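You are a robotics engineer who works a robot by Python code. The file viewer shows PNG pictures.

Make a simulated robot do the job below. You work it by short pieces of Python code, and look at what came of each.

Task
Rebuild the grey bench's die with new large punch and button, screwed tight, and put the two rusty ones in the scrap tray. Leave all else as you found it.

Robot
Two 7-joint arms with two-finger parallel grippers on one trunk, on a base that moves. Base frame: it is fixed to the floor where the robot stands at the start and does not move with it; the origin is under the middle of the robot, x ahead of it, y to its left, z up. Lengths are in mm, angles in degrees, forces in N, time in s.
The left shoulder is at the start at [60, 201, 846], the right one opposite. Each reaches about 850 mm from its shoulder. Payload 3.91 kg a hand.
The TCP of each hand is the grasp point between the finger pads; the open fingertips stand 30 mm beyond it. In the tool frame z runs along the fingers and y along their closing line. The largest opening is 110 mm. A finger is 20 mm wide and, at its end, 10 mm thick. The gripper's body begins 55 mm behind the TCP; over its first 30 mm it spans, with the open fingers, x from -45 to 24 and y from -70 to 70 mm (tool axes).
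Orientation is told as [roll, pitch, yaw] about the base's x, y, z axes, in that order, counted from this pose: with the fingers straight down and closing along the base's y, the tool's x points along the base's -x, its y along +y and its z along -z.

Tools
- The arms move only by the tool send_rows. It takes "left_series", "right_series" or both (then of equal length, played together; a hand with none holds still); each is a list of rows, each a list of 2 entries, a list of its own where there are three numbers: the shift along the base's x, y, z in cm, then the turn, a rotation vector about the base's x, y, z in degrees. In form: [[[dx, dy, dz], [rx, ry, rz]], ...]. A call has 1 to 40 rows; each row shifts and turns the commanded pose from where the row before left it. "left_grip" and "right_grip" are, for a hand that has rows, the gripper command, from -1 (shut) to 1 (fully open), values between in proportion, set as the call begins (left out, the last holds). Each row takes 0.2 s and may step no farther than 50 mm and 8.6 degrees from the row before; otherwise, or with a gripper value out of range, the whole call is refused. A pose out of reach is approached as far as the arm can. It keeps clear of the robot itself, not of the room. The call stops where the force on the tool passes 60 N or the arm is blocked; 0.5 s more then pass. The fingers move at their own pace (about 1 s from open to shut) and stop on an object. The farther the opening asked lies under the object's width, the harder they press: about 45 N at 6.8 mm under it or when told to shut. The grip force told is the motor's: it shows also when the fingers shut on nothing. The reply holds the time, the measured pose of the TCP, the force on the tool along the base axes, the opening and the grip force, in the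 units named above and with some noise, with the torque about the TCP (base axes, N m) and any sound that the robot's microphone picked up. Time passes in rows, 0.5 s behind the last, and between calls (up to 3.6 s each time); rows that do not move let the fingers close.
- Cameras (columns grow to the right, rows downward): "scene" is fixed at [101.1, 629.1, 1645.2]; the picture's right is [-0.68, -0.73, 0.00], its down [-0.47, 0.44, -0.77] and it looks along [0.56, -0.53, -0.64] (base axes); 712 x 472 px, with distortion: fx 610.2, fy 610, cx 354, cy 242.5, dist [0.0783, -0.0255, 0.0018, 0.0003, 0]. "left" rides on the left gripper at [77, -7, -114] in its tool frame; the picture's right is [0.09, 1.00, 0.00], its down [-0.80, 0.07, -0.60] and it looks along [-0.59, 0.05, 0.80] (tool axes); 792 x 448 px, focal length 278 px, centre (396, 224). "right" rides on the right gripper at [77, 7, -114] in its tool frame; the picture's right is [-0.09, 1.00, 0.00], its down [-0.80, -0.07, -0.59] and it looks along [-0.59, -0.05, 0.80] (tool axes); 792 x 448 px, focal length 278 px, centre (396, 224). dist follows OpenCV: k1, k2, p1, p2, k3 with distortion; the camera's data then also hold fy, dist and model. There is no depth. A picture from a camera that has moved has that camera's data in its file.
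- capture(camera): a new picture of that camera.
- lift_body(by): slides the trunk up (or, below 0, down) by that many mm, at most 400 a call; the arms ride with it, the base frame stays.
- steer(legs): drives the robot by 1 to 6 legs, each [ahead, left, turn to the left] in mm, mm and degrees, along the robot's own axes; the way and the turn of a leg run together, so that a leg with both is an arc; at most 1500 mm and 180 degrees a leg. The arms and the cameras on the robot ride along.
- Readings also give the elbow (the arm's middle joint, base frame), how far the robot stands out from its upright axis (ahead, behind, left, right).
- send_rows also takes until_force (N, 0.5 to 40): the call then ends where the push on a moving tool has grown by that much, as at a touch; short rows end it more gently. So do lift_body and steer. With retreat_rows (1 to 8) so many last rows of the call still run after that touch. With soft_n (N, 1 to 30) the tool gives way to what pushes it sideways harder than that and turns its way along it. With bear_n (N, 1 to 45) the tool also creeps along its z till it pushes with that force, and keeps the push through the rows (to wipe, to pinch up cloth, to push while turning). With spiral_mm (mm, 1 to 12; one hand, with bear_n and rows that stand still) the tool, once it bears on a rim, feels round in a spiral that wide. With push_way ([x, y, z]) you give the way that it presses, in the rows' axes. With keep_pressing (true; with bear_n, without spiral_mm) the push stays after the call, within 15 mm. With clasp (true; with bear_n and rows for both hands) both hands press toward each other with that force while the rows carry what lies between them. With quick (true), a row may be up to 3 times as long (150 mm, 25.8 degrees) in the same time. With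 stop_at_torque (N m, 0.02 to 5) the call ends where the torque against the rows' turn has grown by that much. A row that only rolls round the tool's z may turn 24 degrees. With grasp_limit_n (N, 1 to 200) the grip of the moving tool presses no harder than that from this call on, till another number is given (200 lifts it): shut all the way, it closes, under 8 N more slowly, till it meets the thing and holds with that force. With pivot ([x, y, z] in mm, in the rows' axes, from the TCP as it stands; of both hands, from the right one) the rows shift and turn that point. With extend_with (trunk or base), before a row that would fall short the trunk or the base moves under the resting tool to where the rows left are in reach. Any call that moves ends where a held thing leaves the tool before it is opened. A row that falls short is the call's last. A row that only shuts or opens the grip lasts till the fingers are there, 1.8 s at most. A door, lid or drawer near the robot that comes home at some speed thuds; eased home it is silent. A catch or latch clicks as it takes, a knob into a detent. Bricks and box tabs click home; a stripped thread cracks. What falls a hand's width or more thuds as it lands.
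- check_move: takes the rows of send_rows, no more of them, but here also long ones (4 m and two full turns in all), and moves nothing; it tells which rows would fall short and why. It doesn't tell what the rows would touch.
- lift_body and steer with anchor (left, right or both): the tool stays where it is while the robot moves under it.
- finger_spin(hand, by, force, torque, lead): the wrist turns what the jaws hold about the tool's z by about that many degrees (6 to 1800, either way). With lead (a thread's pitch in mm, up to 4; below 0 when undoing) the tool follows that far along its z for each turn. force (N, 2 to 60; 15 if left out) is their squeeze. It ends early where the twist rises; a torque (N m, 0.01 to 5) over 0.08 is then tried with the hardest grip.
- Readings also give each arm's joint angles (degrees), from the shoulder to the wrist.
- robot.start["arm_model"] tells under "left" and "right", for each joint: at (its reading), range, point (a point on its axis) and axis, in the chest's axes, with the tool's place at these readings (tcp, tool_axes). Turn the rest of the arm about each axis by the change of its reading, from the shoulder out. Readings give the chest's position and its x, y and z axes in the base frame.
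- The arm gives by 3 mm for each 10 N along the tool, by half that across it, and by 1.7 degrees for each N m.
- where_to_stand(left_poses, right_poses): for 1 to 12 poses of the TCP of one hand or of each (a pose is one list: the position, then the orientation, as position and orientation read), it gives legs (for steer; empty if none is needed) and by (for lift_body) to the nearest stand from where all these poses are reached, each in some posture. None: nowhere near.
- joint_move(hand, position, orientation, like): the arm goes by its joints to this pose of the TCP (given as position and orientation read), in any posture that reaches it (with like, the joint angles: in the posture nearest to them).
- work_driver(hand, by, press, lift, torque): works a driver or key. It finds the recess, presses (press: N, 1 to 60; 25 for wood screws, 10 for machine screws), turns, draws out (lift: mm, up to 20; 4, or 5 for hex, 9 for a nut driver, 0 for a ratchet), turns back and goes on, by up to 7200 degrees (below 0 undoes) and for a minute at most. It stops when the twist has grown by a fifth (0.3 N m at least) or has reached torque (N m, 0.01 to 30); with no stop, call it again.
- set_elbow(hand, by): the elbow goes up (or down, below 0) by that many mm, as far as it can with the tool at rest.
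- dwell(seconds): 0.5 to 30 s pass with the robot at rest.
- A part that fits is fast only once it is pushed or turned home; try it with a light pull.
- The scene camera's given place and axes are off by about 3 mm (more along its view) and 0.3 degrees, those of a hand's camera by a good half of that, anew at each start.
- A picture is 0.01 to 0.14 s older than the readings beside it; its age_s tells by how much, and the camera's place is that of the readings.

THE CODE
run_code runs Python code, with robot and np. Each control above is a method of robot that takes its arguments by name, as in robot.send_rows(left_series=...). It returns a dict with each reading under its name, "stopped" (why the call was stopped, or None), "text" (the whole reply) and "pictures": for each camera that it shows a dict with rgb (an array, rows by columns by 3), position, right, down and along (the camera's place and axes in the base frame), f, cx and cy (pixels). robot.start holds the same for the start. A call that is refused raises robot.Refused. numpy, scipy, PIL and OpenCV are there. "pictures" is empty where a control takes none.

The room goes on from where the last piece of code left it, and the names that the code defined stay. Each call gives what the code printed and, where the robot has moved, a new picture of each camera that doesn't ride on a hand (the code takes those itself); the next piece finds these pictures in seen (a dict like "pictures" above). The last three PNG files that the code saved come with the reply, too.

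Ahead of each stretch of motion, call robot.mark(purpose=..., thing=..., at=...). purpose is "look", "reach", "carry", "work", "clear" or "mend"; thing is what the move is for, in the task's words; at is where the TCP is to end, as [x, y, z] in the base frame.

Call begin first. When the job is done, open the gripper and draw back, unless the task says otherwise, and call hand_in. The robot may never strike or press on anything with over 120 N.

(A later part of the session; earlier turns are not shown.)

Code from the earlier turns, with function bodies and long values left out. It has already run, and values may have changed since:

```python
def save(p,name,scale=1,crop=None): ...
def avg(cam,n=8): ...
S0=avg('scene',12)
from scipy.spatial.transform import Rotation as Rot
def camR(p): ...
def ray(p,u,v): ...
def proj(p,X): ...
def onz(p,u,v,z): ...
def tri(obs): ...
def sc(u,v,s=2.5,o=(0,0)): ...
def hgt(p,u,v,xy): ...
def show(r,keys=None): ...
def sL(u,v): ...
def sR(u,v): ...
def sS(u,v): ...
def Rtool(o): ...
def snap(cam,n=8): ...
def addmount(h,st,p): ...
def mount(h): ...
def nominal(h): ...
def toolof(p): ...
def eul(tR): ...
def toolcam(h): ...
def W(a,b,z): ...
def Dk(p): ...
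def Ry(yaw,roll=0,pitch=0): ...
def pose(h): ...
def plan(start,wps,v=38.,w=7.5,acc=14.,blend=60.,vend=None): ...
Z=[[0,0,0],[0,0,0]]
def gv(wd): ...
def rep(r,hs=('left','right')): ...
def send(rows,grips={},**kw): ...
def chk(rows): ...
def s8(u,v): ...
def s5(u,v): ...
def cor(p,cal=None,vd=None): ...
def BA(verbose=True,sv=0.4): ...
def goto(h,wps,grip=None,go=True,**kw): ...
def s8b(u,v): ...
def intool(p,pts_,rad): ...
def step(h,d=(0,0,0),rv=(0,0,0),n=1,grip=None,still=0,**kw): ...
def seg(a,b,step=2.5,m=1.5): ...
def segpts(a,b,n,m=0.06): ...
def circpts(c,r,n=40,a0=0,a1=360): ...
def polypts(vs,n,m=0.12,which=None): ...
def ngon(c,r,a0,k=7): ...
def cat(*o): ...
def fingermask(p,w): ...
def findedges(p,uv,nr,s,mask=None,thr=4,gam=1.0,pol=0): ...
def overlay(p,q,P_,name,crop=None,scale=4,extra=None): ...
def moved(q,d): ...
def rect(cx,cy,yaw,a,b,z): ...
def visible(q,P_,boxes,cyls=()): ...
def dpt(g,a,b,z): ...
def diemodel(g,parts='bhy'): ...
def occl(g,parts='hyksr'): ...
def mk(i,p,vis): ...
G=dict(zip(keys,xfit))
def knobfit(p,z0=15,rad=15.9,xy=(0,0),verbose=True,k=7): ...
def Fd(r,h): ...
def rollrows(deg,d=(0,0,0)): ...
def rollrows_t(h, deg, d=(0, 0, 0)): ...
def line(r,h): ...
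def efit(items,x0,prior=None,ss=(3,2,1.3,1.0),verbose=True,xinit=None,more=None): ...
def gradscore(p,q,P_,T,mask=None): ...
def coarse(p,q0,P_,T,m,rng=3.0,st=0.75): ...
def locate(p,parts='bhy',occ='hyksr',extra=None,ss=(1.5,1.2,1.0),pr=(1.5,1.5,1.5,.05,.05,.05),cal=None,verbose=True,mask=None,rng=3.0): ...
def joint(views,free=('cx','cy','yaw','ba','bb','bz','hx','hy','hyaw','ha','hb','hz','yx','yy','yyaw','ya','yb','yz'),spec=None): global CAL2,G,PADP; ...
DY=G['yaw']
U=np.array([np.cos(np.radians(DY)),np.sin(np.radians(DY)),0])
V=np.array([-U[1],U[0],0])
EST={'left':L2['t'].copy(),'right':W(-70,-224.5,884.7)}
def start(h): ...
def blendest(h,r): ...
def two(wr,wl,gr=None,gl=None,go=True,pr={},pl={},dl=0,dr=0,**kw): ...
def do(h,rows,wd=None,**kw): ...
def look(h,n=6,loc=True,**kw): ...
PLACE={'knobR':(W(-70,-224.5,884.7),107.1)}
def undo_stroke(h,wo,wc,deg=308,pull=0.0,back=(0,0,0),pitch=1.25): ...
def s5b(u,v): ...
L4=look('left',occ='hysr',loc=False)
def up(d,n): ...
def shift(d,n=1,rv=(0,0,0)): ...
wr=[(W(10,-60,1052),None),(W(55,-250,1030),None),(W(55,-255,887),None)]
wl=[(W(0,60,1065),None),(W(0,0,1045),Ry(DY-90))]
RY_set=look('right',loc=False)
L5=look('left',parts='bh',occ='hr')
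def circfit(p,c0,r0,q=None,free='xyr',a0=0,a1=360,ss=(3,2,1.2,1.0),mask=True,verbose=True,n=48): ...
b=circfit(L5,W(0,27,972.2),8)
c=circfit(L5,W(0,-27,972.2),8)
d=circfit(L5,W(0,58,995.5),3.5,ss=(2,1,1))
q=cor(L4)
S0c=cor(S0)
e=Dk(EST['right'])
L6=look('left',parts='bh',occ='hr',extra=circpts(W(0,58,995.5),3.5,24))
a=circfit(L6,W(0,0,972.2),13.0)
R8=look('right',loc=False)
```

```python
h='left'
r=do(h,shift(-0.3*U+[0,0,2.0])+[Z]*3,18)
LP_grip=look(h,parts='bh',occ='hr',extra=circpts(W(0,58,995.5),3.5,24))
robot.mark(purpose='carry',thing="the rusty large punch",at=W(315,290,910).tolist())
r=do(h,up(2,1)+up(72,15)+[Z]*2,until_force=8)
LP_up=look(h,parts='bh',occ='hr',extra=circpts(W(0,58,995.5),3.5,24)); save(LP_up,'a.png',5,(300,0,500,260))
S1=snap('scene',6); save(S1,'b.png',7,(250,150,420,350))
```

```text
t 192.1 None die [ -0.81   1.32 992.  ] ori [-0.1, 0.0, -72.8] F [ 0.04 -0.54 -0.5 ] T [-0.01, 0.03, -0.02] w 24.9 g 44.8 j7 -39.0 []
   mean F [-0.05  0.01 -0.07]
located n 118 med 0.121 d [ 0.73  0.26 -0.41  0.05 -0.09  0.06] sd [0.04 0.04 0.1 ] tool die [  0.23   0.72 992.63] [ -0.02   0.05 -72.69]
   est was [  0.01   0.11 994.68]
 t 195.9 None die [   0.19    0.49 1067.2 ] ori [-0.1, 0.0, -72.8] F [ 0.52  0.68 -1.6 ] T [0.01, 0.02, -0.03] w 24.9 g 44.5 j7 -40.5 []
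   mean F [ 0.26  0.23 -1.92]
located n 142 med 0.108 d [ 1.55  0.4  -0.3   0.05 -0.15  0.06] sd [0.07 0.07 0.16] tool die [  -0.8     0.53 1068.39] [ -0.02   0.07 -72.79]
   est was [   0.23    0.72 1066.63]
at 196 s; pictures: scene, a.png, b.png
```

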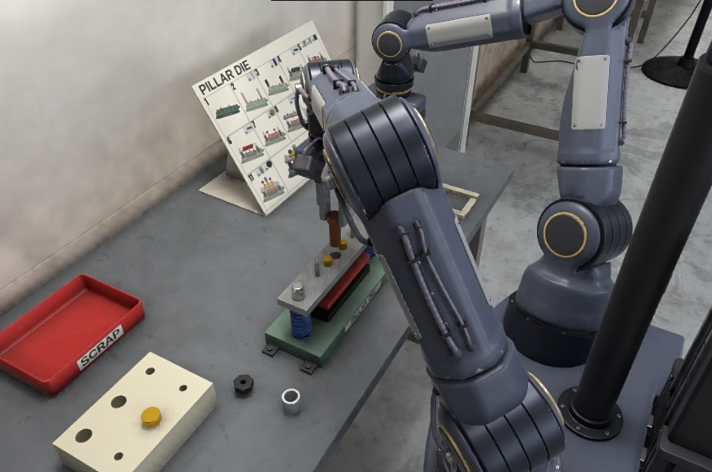

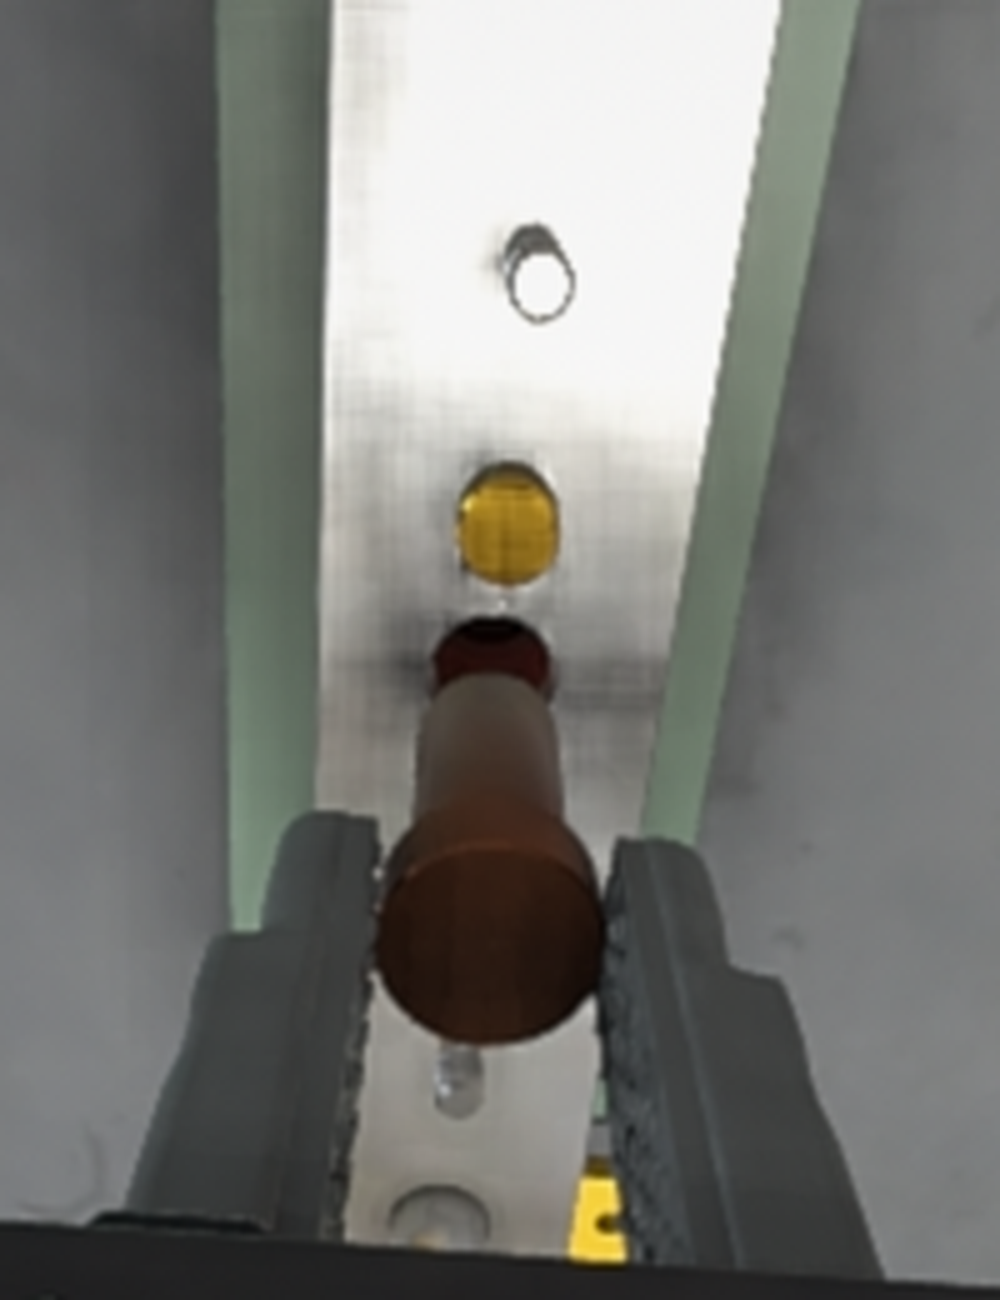

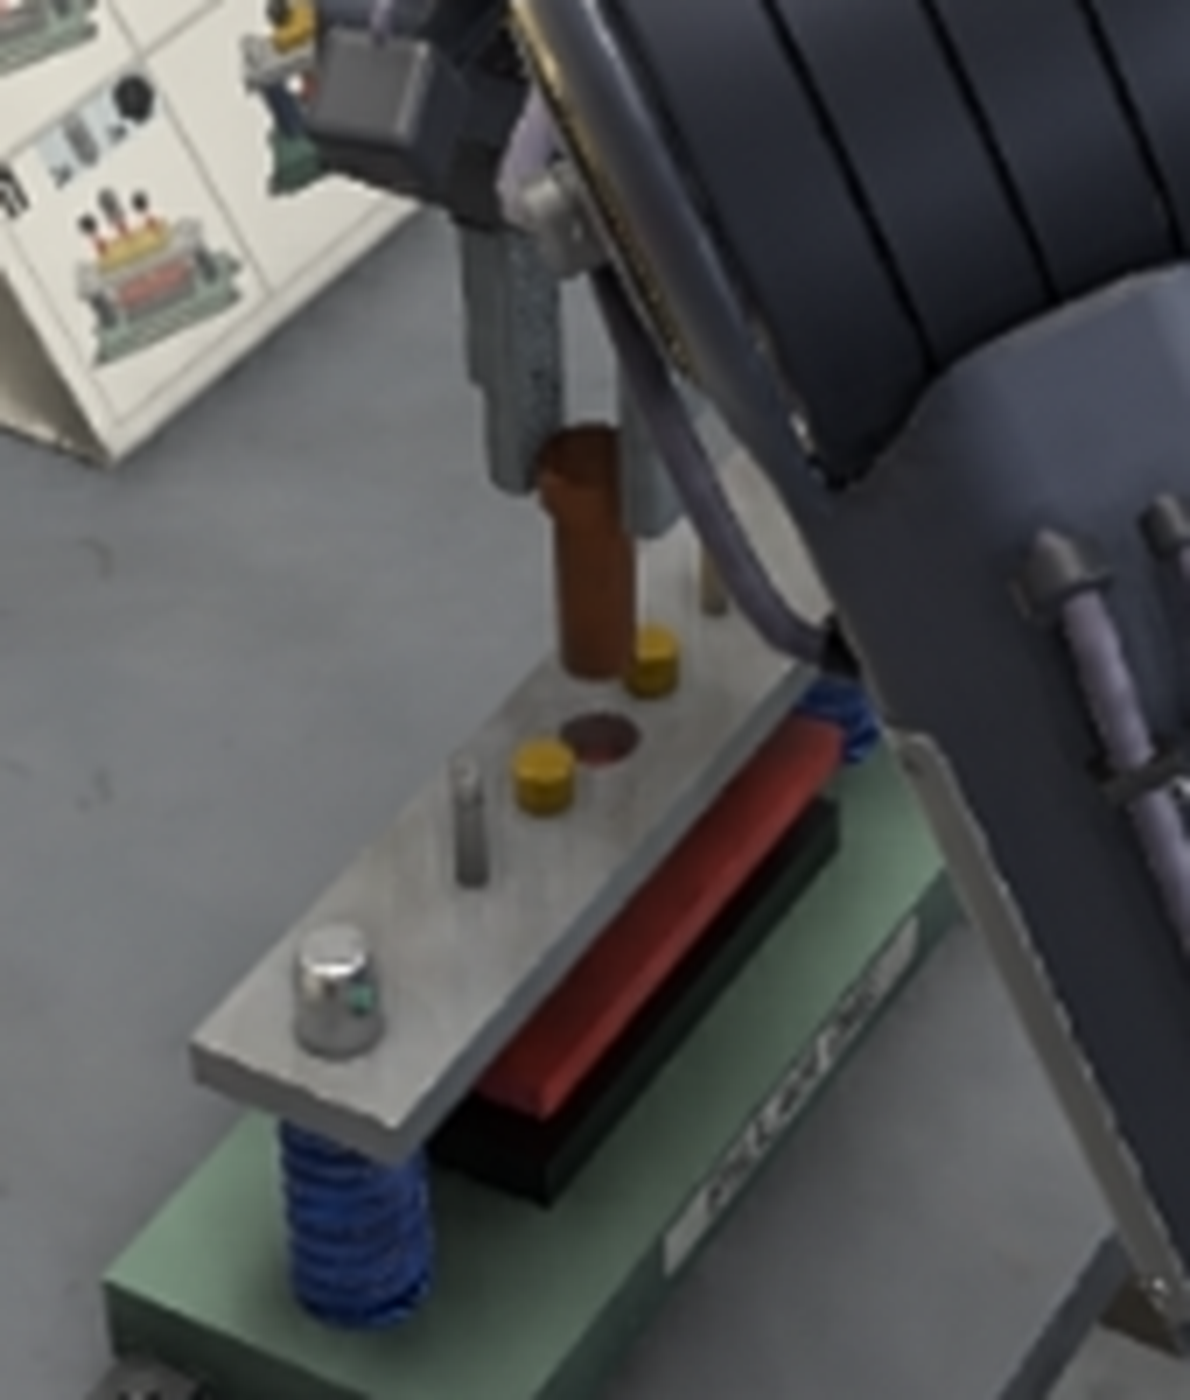

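```python
def Rtilt(yaw,tilt):
    R=Ry(yaw); return Rot.from_rotvec(R[:,1]*np.radians(tilt)).as_matrix()@R
RT=Rtilt(-135,50); print(RT[:,2],RT[:,0])
wl=[(W(50,25,1098),None),(W(250,235,1040),Rtilt(-125,38)),(W(312,285,965),RT),(W(315,287,918),None)]
wr=[(W(0,-60,1062),None),(W(0,0,1040),Ry(DY+90))]
two(wr,wl,go=False,dr=7)
```

```text
[ 0.54  0.54 -0.64] [0.45 0.45 0.77]
{'right': 17, 'left': 19}
19 rows: every row is in reach
at 196 s; pictures: scene
```

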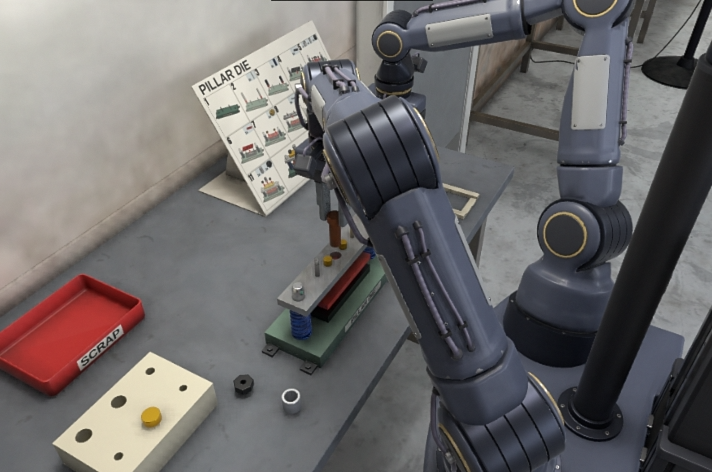

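```python
two(wr,wl,dr=7)
r=do('left',up(-10,6),until_force=2.5)
p=look('left',loc=False); save(p,'a.png',2)
R9=look('right',parts='bh',occ='hr',extra=circpts(W(0,-58,995.5),3.5,24)); overlay(R9,R9['q'],R9['used'],'b.png',scale=2)
```

```text
t 200.9 stopped: None ["left joints allow a turn about the tool's z of: [80.0, -340.0]", "right joints allow a turn about the tool's z of: [290.0, -160.0]"]
  right pos [698.1, 103.9, 1039.6] die [  -1.62   -0.31 1039.6 ] ori [-0.2, -0.1, 107.0] F(die) [ 1.31 -0.51 -1.3 ] T [0.01, -0.03, 0.01] w 72.0 g 0.1 
     j [-8.1, 29.9, 31.1, 95.6, -32.3, 74.0, -39.0] elb [585.0, -176.0, 1328.9]
  left pos [918.3, 470.8, 914.5] die [316.65 285.71 914.5 ] ori [0.0, 49.8, -135.0] F(die) [-0.59 -0.55 -1.9 ] T [-0.04, 0.05, -0.03] w 24.8 g 44.7 
     j [-9.4, 59.2, -10.8, 67.6, -80.9, 31.2, -88.0] elb [547.8, 332.9, 1228.8]
    right est [   0.    0. 1040.] cam-pose die [   0.85   -0.23 1039.7 ] [ -0.29  -0.12 107.  ]
    left est [315. 287. 918.] cam-pose die [314.87 285.02 915.49] [   0.07   49.75 -135.03]
 t 202.4 stopped in row 5 (left hand): the force on the tool changed by as much as was asked; the commanded pose now lies on the row's line, as far along as the tool got die [315.57 285.93 912.  ] ori [0.3, 49.9, -135.1] F [ 1.45 -1.07  0.5 ] T [0.01, -0.08, -0.06] w 25.0 g 43.9 j7 -86.8 []
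located n 202 med 0.11 d [-1.63 -2.45  0.76 -0.02 -0.06 -0.04] sd [0.05 0.05 0.11] tool die [  -1.16   -2.43 1040.74] [ -0.31  -0.08 106.96]
   est was [   0.    0. 1040.]
at 202 s; pictures: scene, a.png, b.png
```

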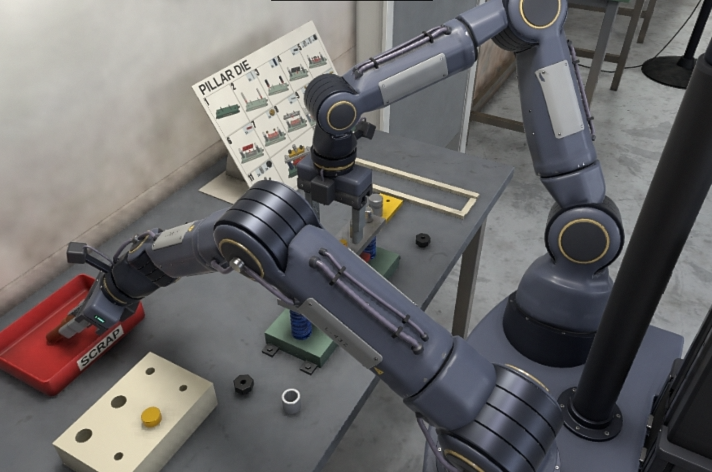

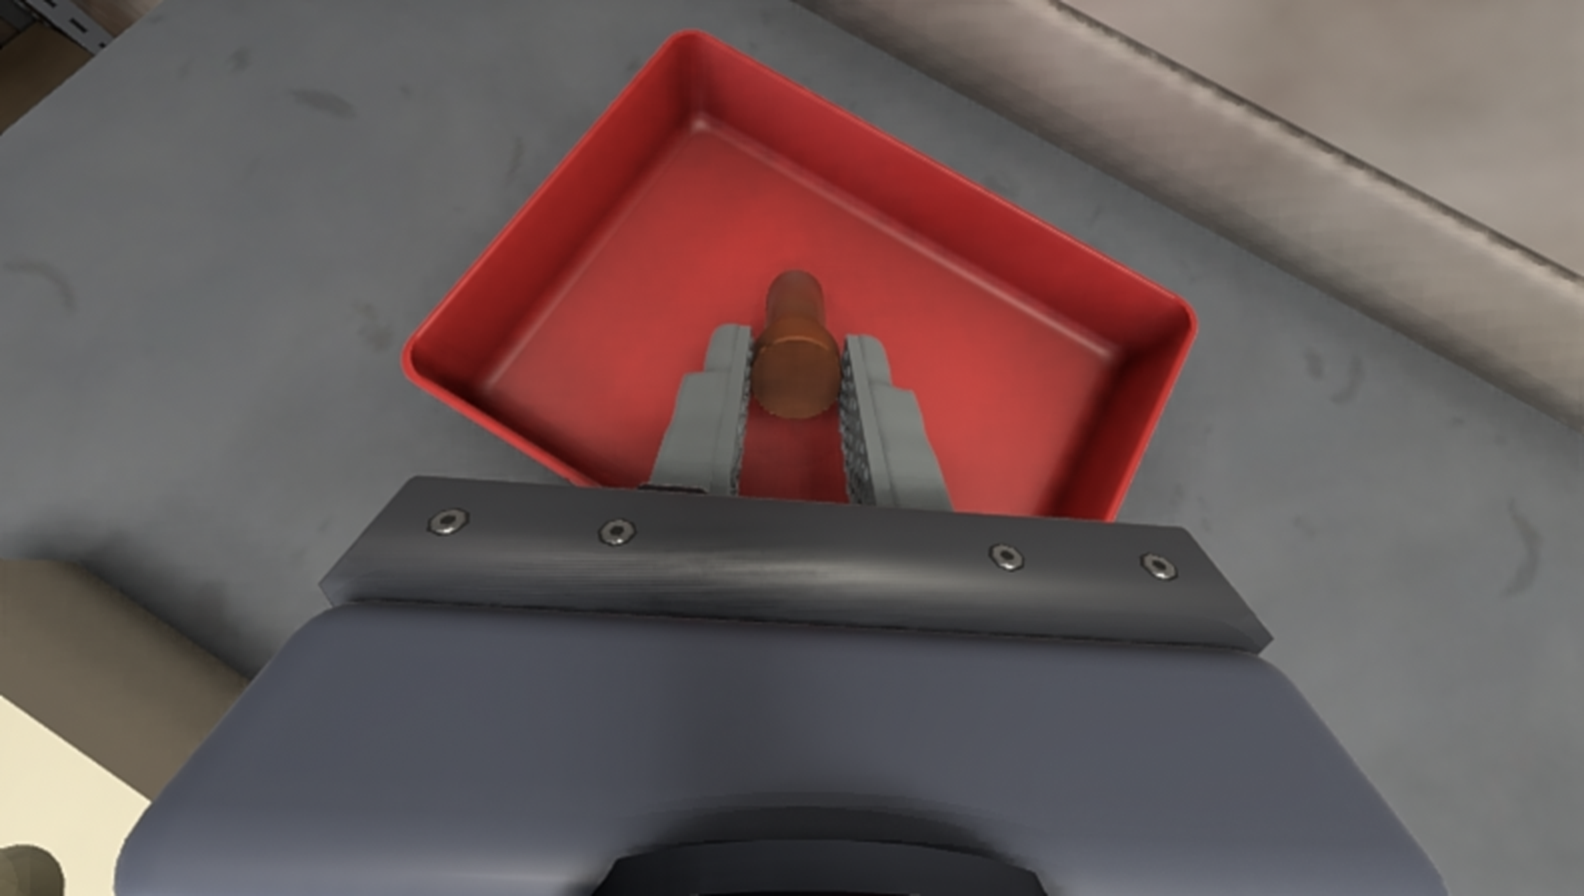

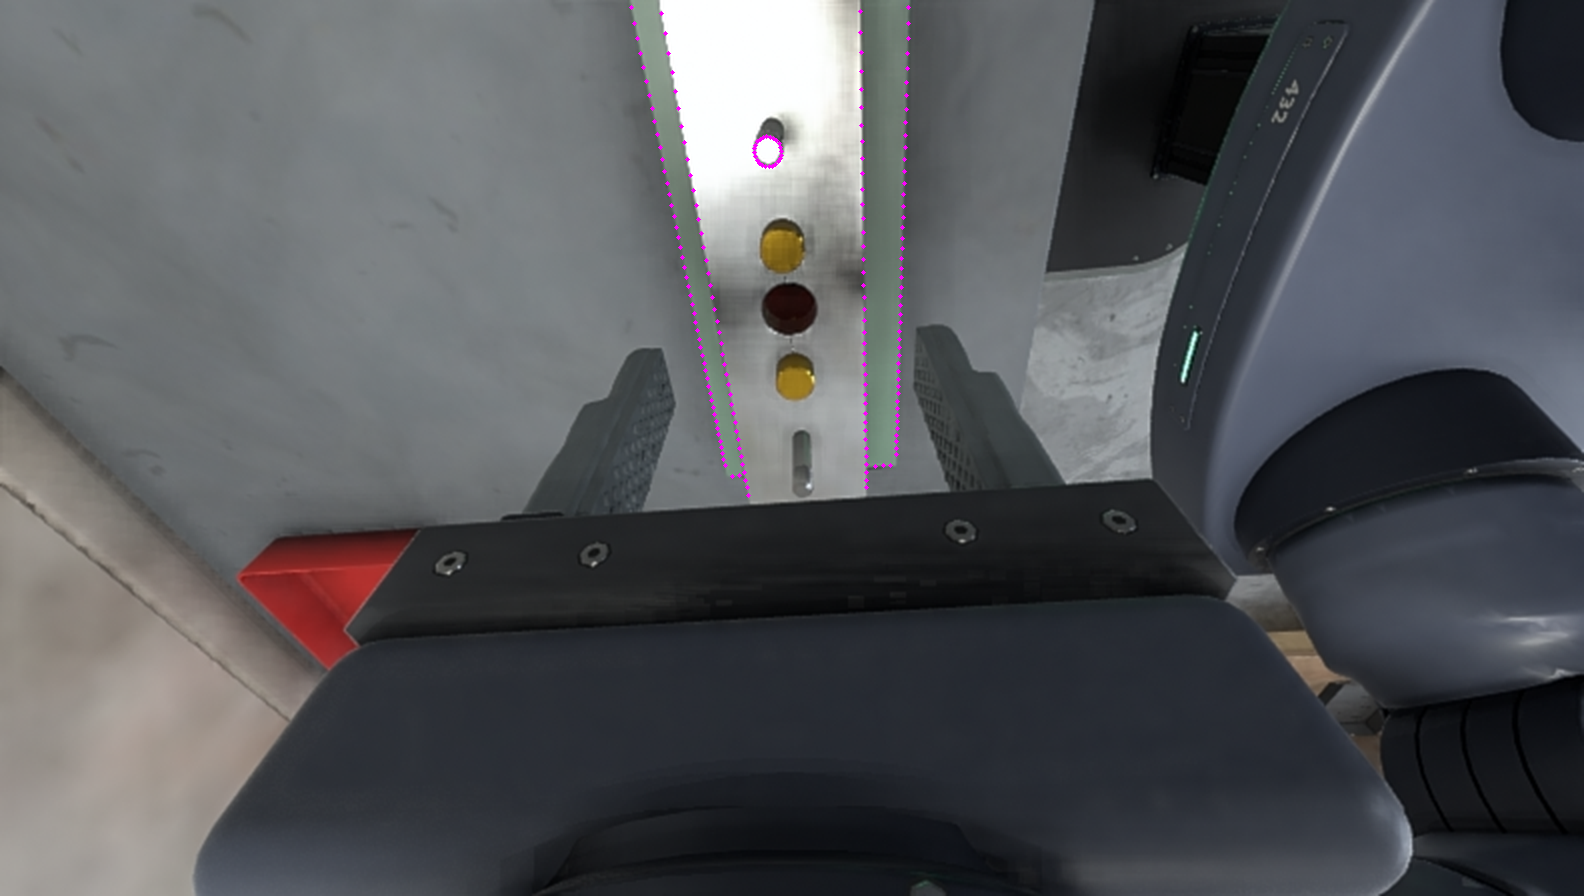

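```python
robot.mark(purpose='clear',thing="the rusty large punch",at=W(315,286,912).tolist())
r=do('left',[Z]*3,44)
p=look('left',loc=False); save(p,'a.png',2)
robot.mark(purpose='reach',thing="the die's punch holder plate",at=W(0,0,966).tolist())
wl=[(W(270,265,990),RT),(W(130,255,1070),Rtilt(-165,15)),(W(50,250,1070),Ry(-185))]
two([(W(0,0,1005),Ry(DY+90)),(W(0,0,966),None)],wl,gl=40,pr=dict(v=16,acc=7))
R10=look('right',parts='bh',occ='hr',extra=circpts(W(0,-58,995.5),3.5,24)); overlay(R10,R10['q'],R10['used'],'b.png',scale=2)
L7=look('left',parts='bh',occ='hr',extra=circpts(W(0,58,995.5),3.5,24)); overlay(L7,L7['q'],L7['used'],'c.png',scale=2)
```

```text
t 203.6 None die [315.33 286.53 912.1 ] ori [0.2, 49.9, -135.1] F [ 0.9  -0.48  0.8 ] T [0.02, -0.02, 0.03] w 44.1 g 0.1 j7 -87.0 []
   mean F [ 0.27 -0.28  0.17]
t 207.7 stopped: None ["left joints allow a turn about the tool's z of: [0.0, -360.0]", "right joints allow a turn about the tool's z of: [290.0, -150.0]"]
  right pos [698.4, 106.2, 965.2] die [ -0.66   1.8  965.2 ] ori [0.0, 0.1, 107.1] F(die) [-0.08  0.76 -0.3 ] T [0.03, -0.02, -0.01] w 72.0 g 0.1 
     j [-7.6, 36.0, 27.5, 101.4, -37.3, 63.1, -35.4] elb [608.6, -159.1, 1310.0]
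  left pos [674.9, 359.7, 1069.9] die [  51.35  251.02 1069.9 ] ori [0.1, 0.0, 174.9] F(die) [-0.27  0.82  0.3 ] T [0.01, 0.0, 0.01] w 39.8 g 0.1 
     j [21.4, 26.9, 45.3, 87.1, -37.6, 83.4, -172.9] elb [367.9, 425.4, 1308.7]
    right est [ -0.  -0. 966.] cam-pose die [  0.78   0.75 965.14] [ -0.06   0.05 107.09]
    left est [  50.  250. 1070.] cam-pose die [  49.92  251.23 1070.45] [  0.08   0.2  174.95]
located n 123 med 0.145 d [-1.28 -0.13  0.67 -0.01 -0.13 -0.05] sd [0.03 0.04 0.08] tool die [ -0.48   1.   965.81] [ -0.18   0.1  107.04]
   est was [ -0.  -0. 966.]
located n 170 med 0.146 d [ 0.93 -0.33 -1.52  0.09 -0.1   0.04] sd [0.14 0.13 0.15] tool die [  50.72  250.64 1068.93] [ -0.02   0.28 174.99]
   est was [  50.  250. 1070.]
at 208 s; pictures: scene, a.png, b.png, c.png
```

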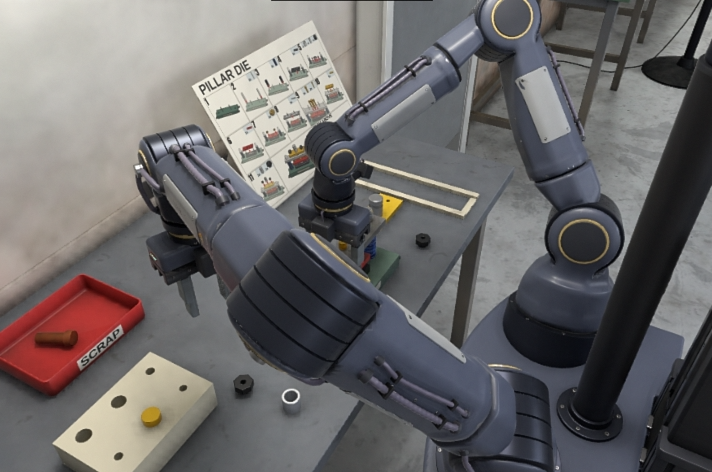

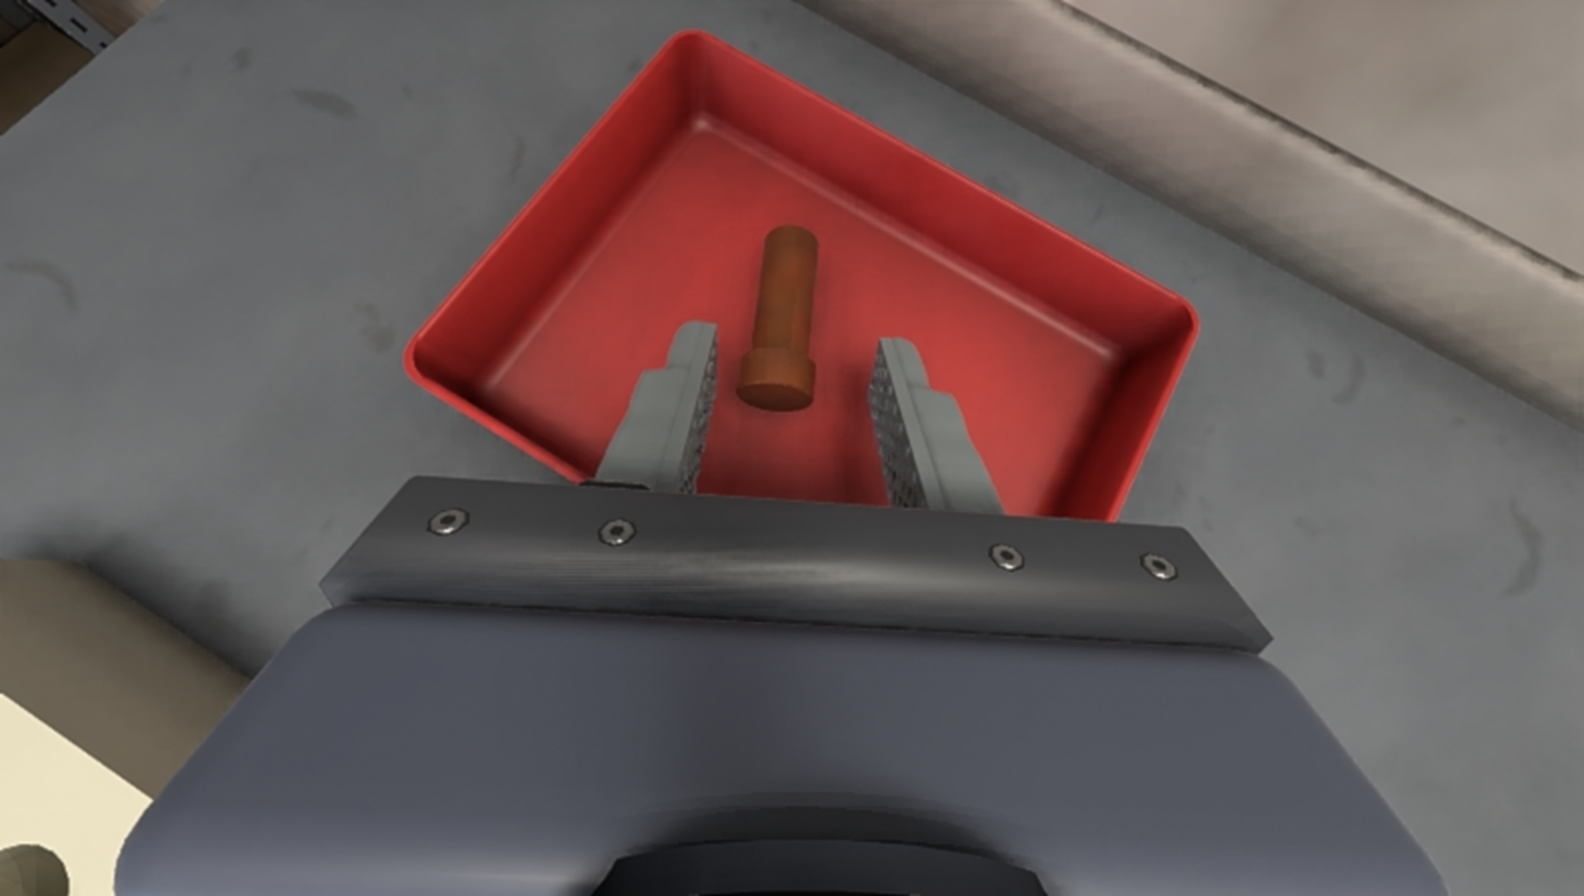

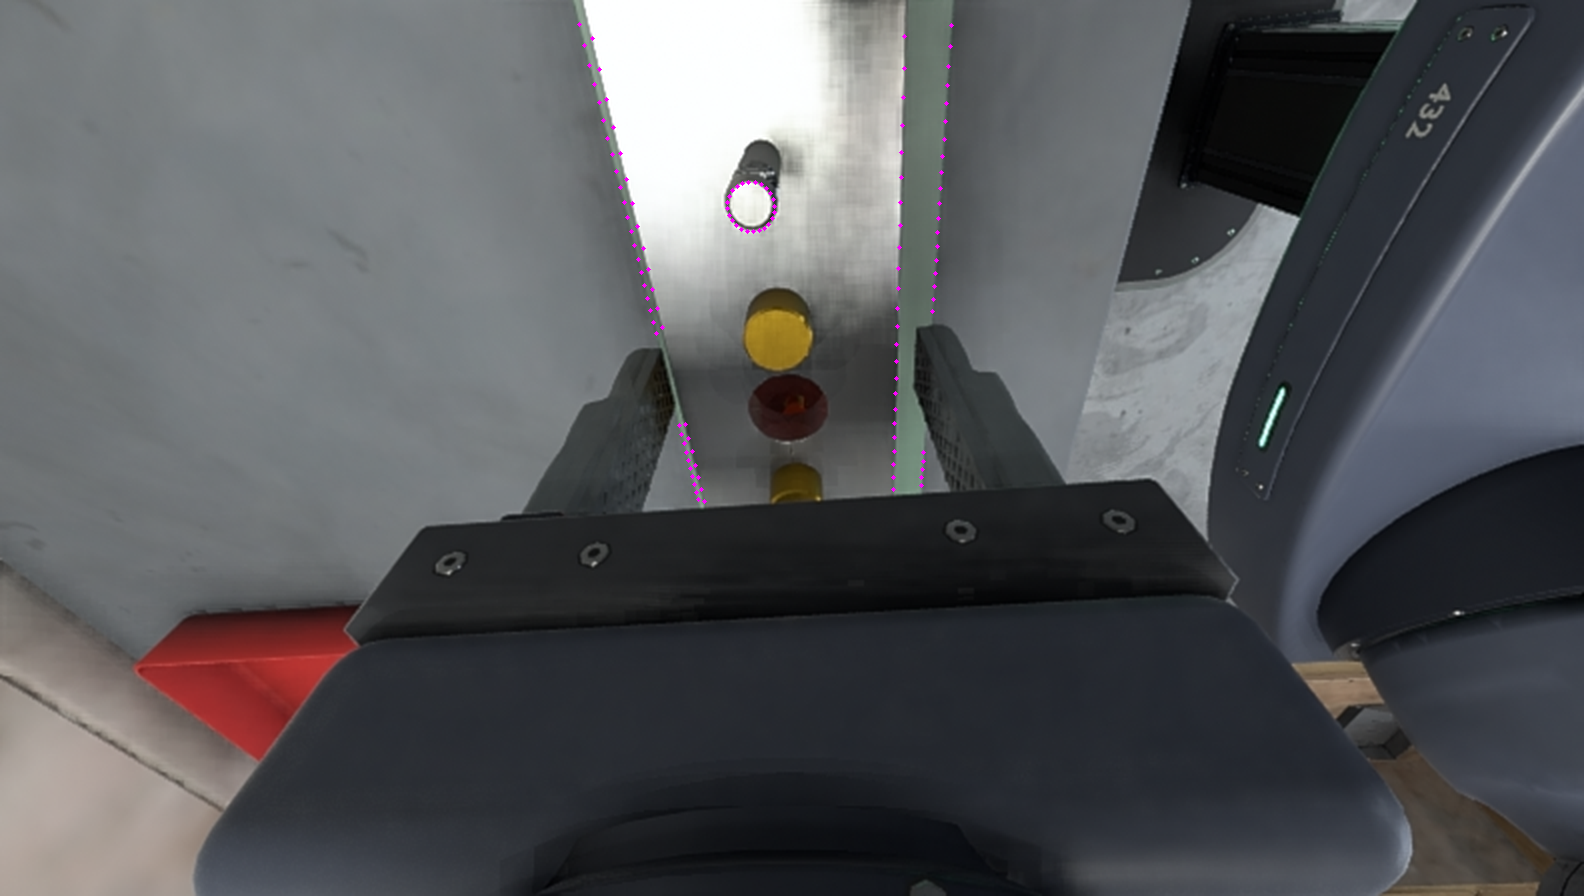

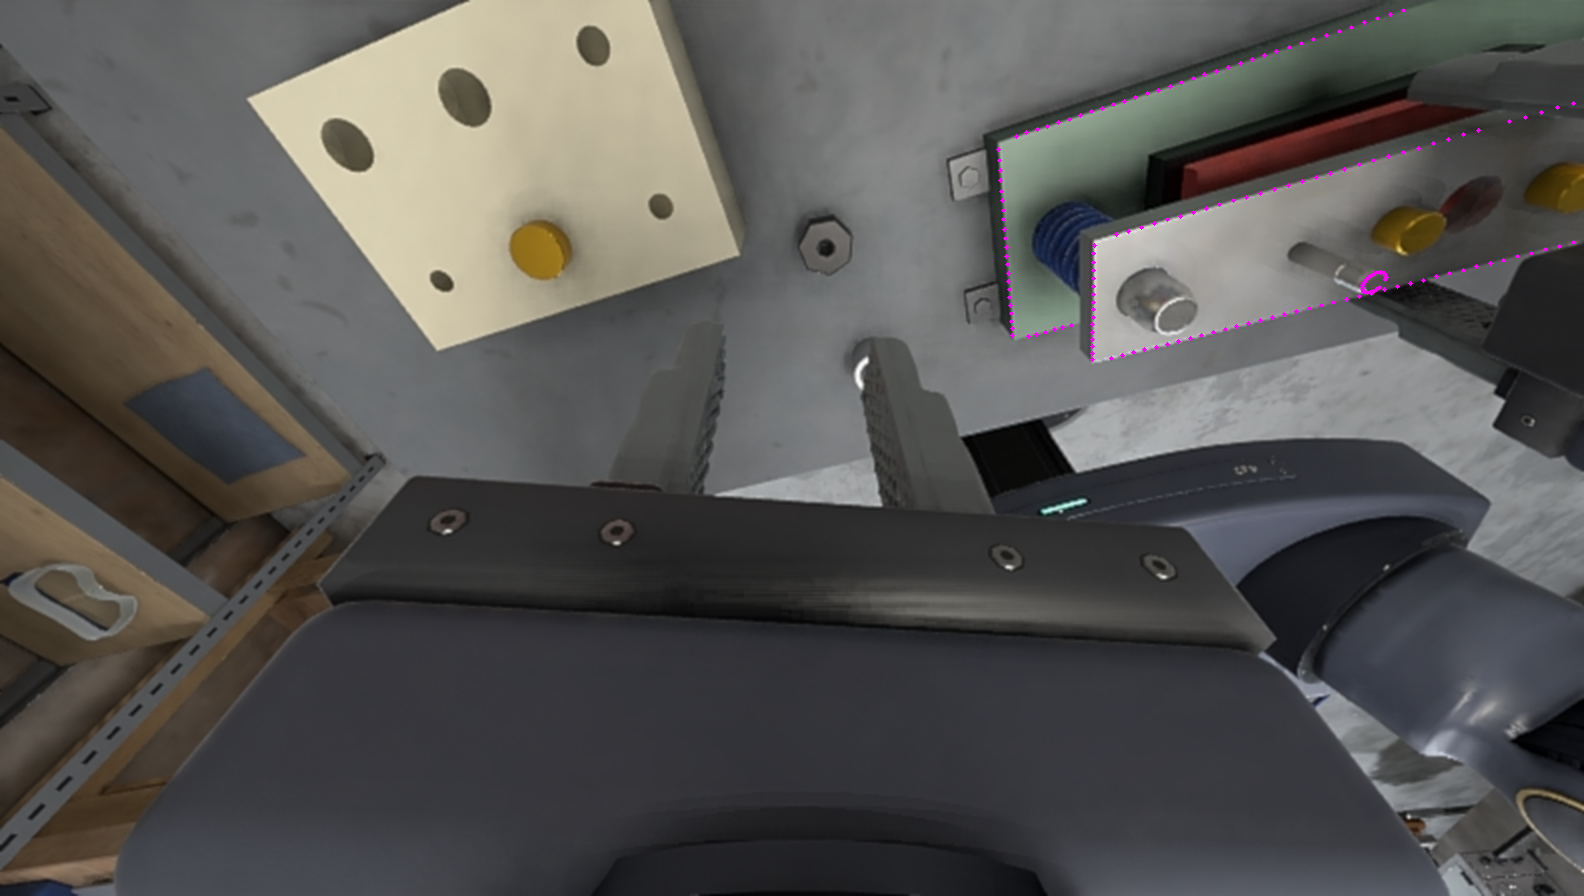

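```python
h='right'
r=do(h,shift(0.5*U-1.0*V)+[Z]*3,42)
RH_grip=look(h,parts='bh',occ='hr',extra=circpts(W(0,-58,995.5),3.5,24))
robot.mark(purpose='carry',thing="the die's punch holder plate",at=W(20,-340,1060).tolist())
r=do(h,up(2,1)+up(43,9)+[Z]*2,until_force=32)
RH_up=look(h,n=10,loc=False); RH_up['est']=EST[h].copy(); save(RH_up,'a.png',2)
LH_up=look('left',n=10,loc=False); save(LH_up,'b.png',5,(450,0,792,220))
```

```text
t 208.5 None die [  0.24   1.   966.  ] ori [0.0, 0.1, 107.1] F [-1.73 -0.52  0.5 ] T [0.0, -0.06, -0.01] w 56.0 g 45.3 j7 -35.6 []
   mean F [-0.7  -0.4   0.02]
located n 78 med 0.13 d [-0.47  0.08  0.83  0.01 -0.08 -0.04] sd [0.04 0.05 0.1 ] tool die [ -0.13  -0.01 965.19] [ -0.14   0.06 107.03]
   est was [  0.02   0.   965.81]
 t 211.1 None die [   0.81    1.14 1009.9 ] ori [0.0, 0.1, 107.1] F [  0.66   0.11 -15.2 ] T [0.02, 0.03, 0.01] w 56.0 g 44.9 j7 -38.1 []
   mean F [ -0.02  -0.23 -15.97]
at 211 s; pictures: scene, a.png, b.png
```

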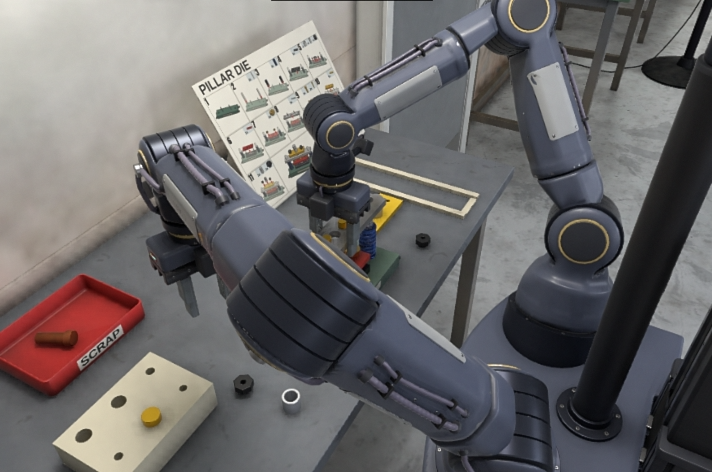

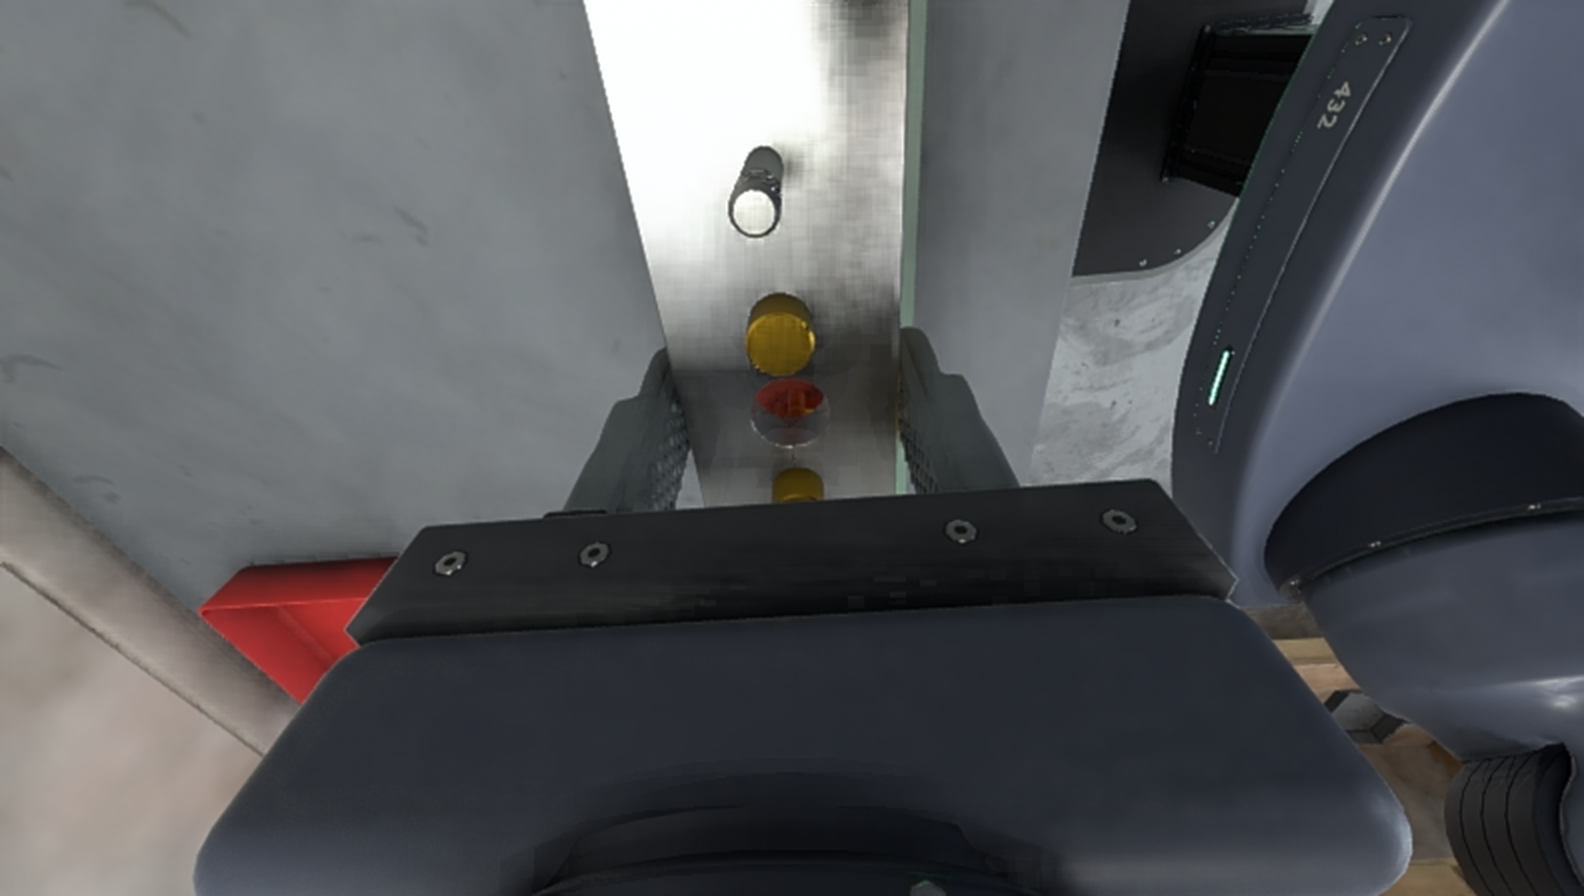

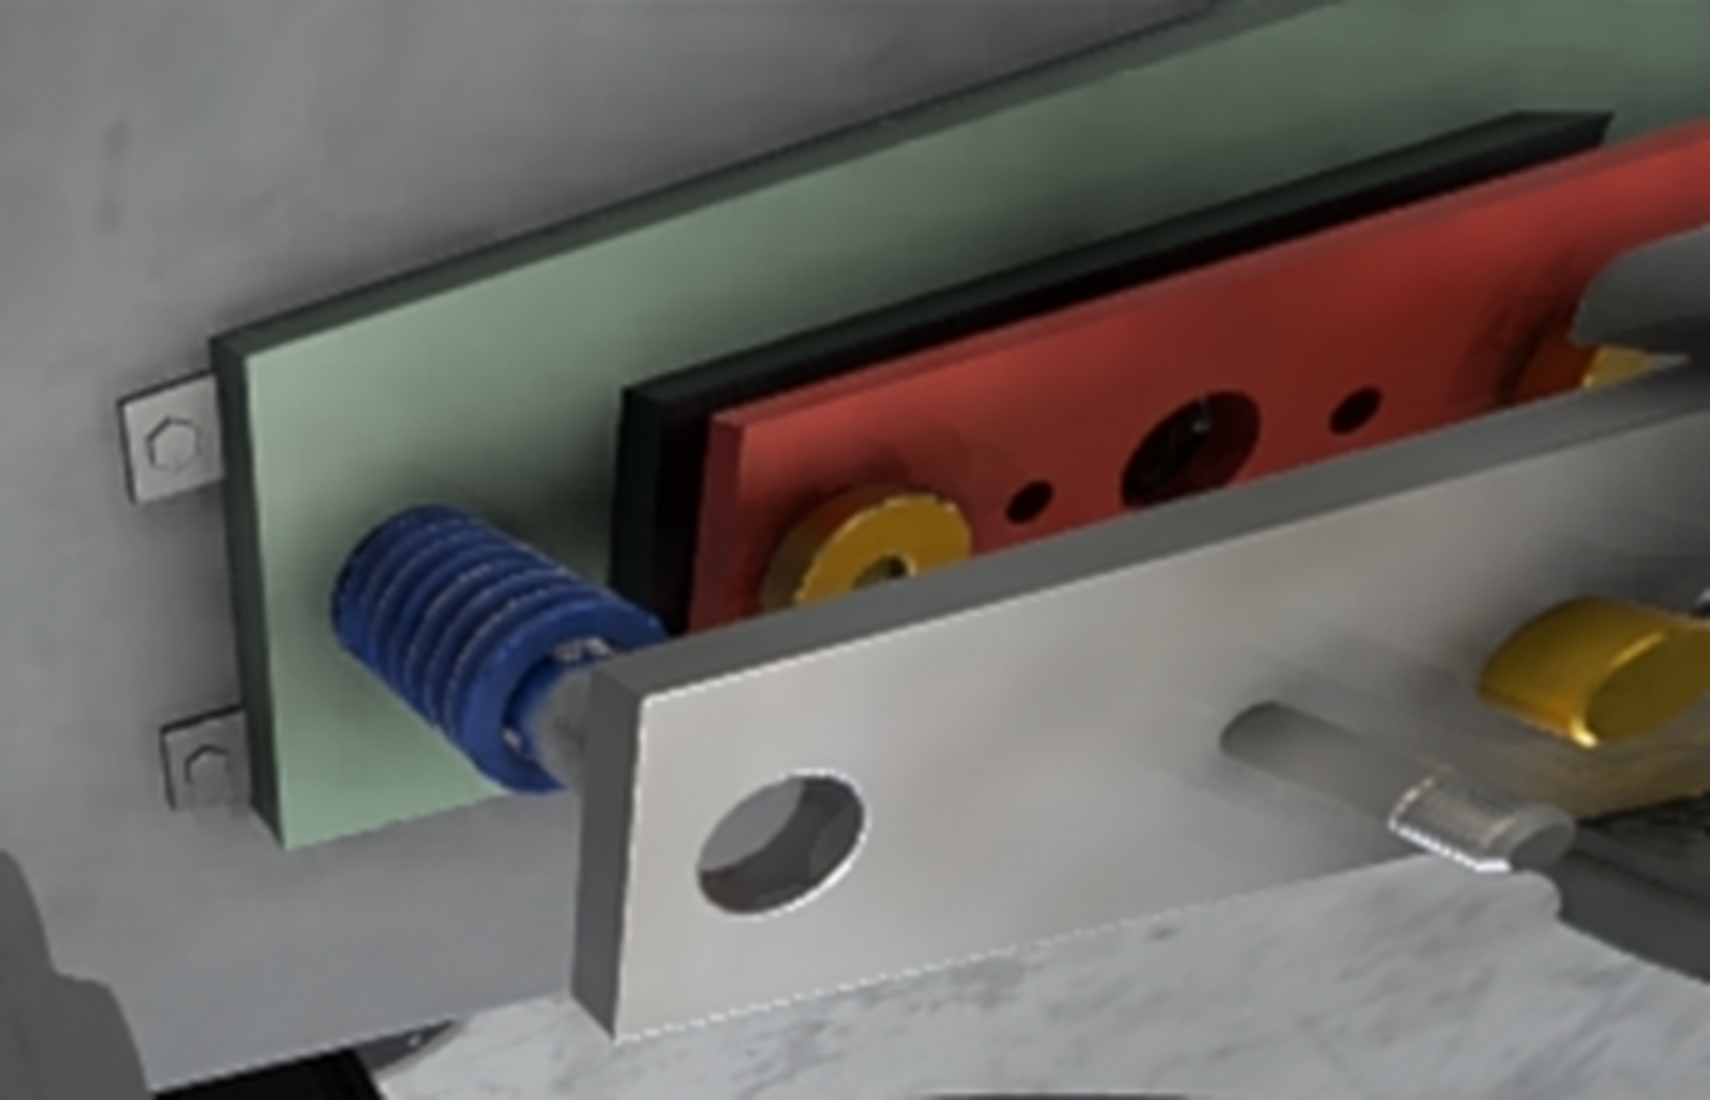

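```python
wr=[(W(0,0,1068),None,25),(W(-15,-370,1060),None)]
wl=[(W(15,130,1055),None),(W(0,58,1020),Ry(-185)),(W(0,58,990),None)]
two(wr,wl,go=False,dl=9,pr=dict(v=30,acc=7))
two(wr,wl,dl=9,pr=dict(v=30,acc=7),gl=42)
G.update(rz=914.5,ra=28,rb=75)
L8=look('left',parts='b',occ='r'); overlay(L8,L8['q'],L8['used'],'a.png',scale=2); save(L8,'b.png',5,(330,20,660,220))
RH_park=look('right',loc=False); save(RH_park,'c.png',2)
```

```text
{'right': 19, 'left': 18}
19 rows: every row is in reach
t 216.0 stopped: None ["left joints allow a turn about the tool's z of: [40.0, -360.0]", "right joints allow a turn about the tool's z of: [280.0, -70.0]"]
  right pos [794.7, -252.5, 1060.6] die [ -13.99 -369.36 1060.6 ] ori [0.0, 0.0, 107.1] F(die) [ -0.56  -0.46 -16.3 ] T [-0.03, -0.01, 0.01] w 56.0 g 45.2 
     j [31.7, 10.0, 13.9, 90.1, -22.1, 74.7, -103.1] elb [491.9, -275.1, 1345.9]
  left pos [681.2, 157.9, 990.7] die [ -1.91  56.27 990.7 ] ori [-0.1, -0.2, 175.0] F(die) [ 0.88 -0.9  -0.7 ] T [0.01, -0.01, -0.01] w 41.8 g 0.1 
     j [-2.7, 41.5, 43.2, 96.6, -44.3, 73.1, -139.4] elb [469.7, 371.9, 1290.0]
    right est [ -15. -370. 1060.] cam-pose die [ -13.46 -369.5  1060.  ] [ -0.02  -0.22 107.03]
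    left est [ -0.  58. 990.] cam-pose die [ -2.39  57.48 990.38] [  0.01  -0.21 175.07]
located n 94 med 0.068 d [ 1.71 -0.28  0.1   0.02  0.01  0.01] sd [0.1  0.15 0.1 ] tool die [ -0.83  56.71 990.48] [ -0.01  -0.21 175.08]
   est was [ -0.  58. 990.]
at 216 s; pictures: scene, a.png, b.png, c.png
```

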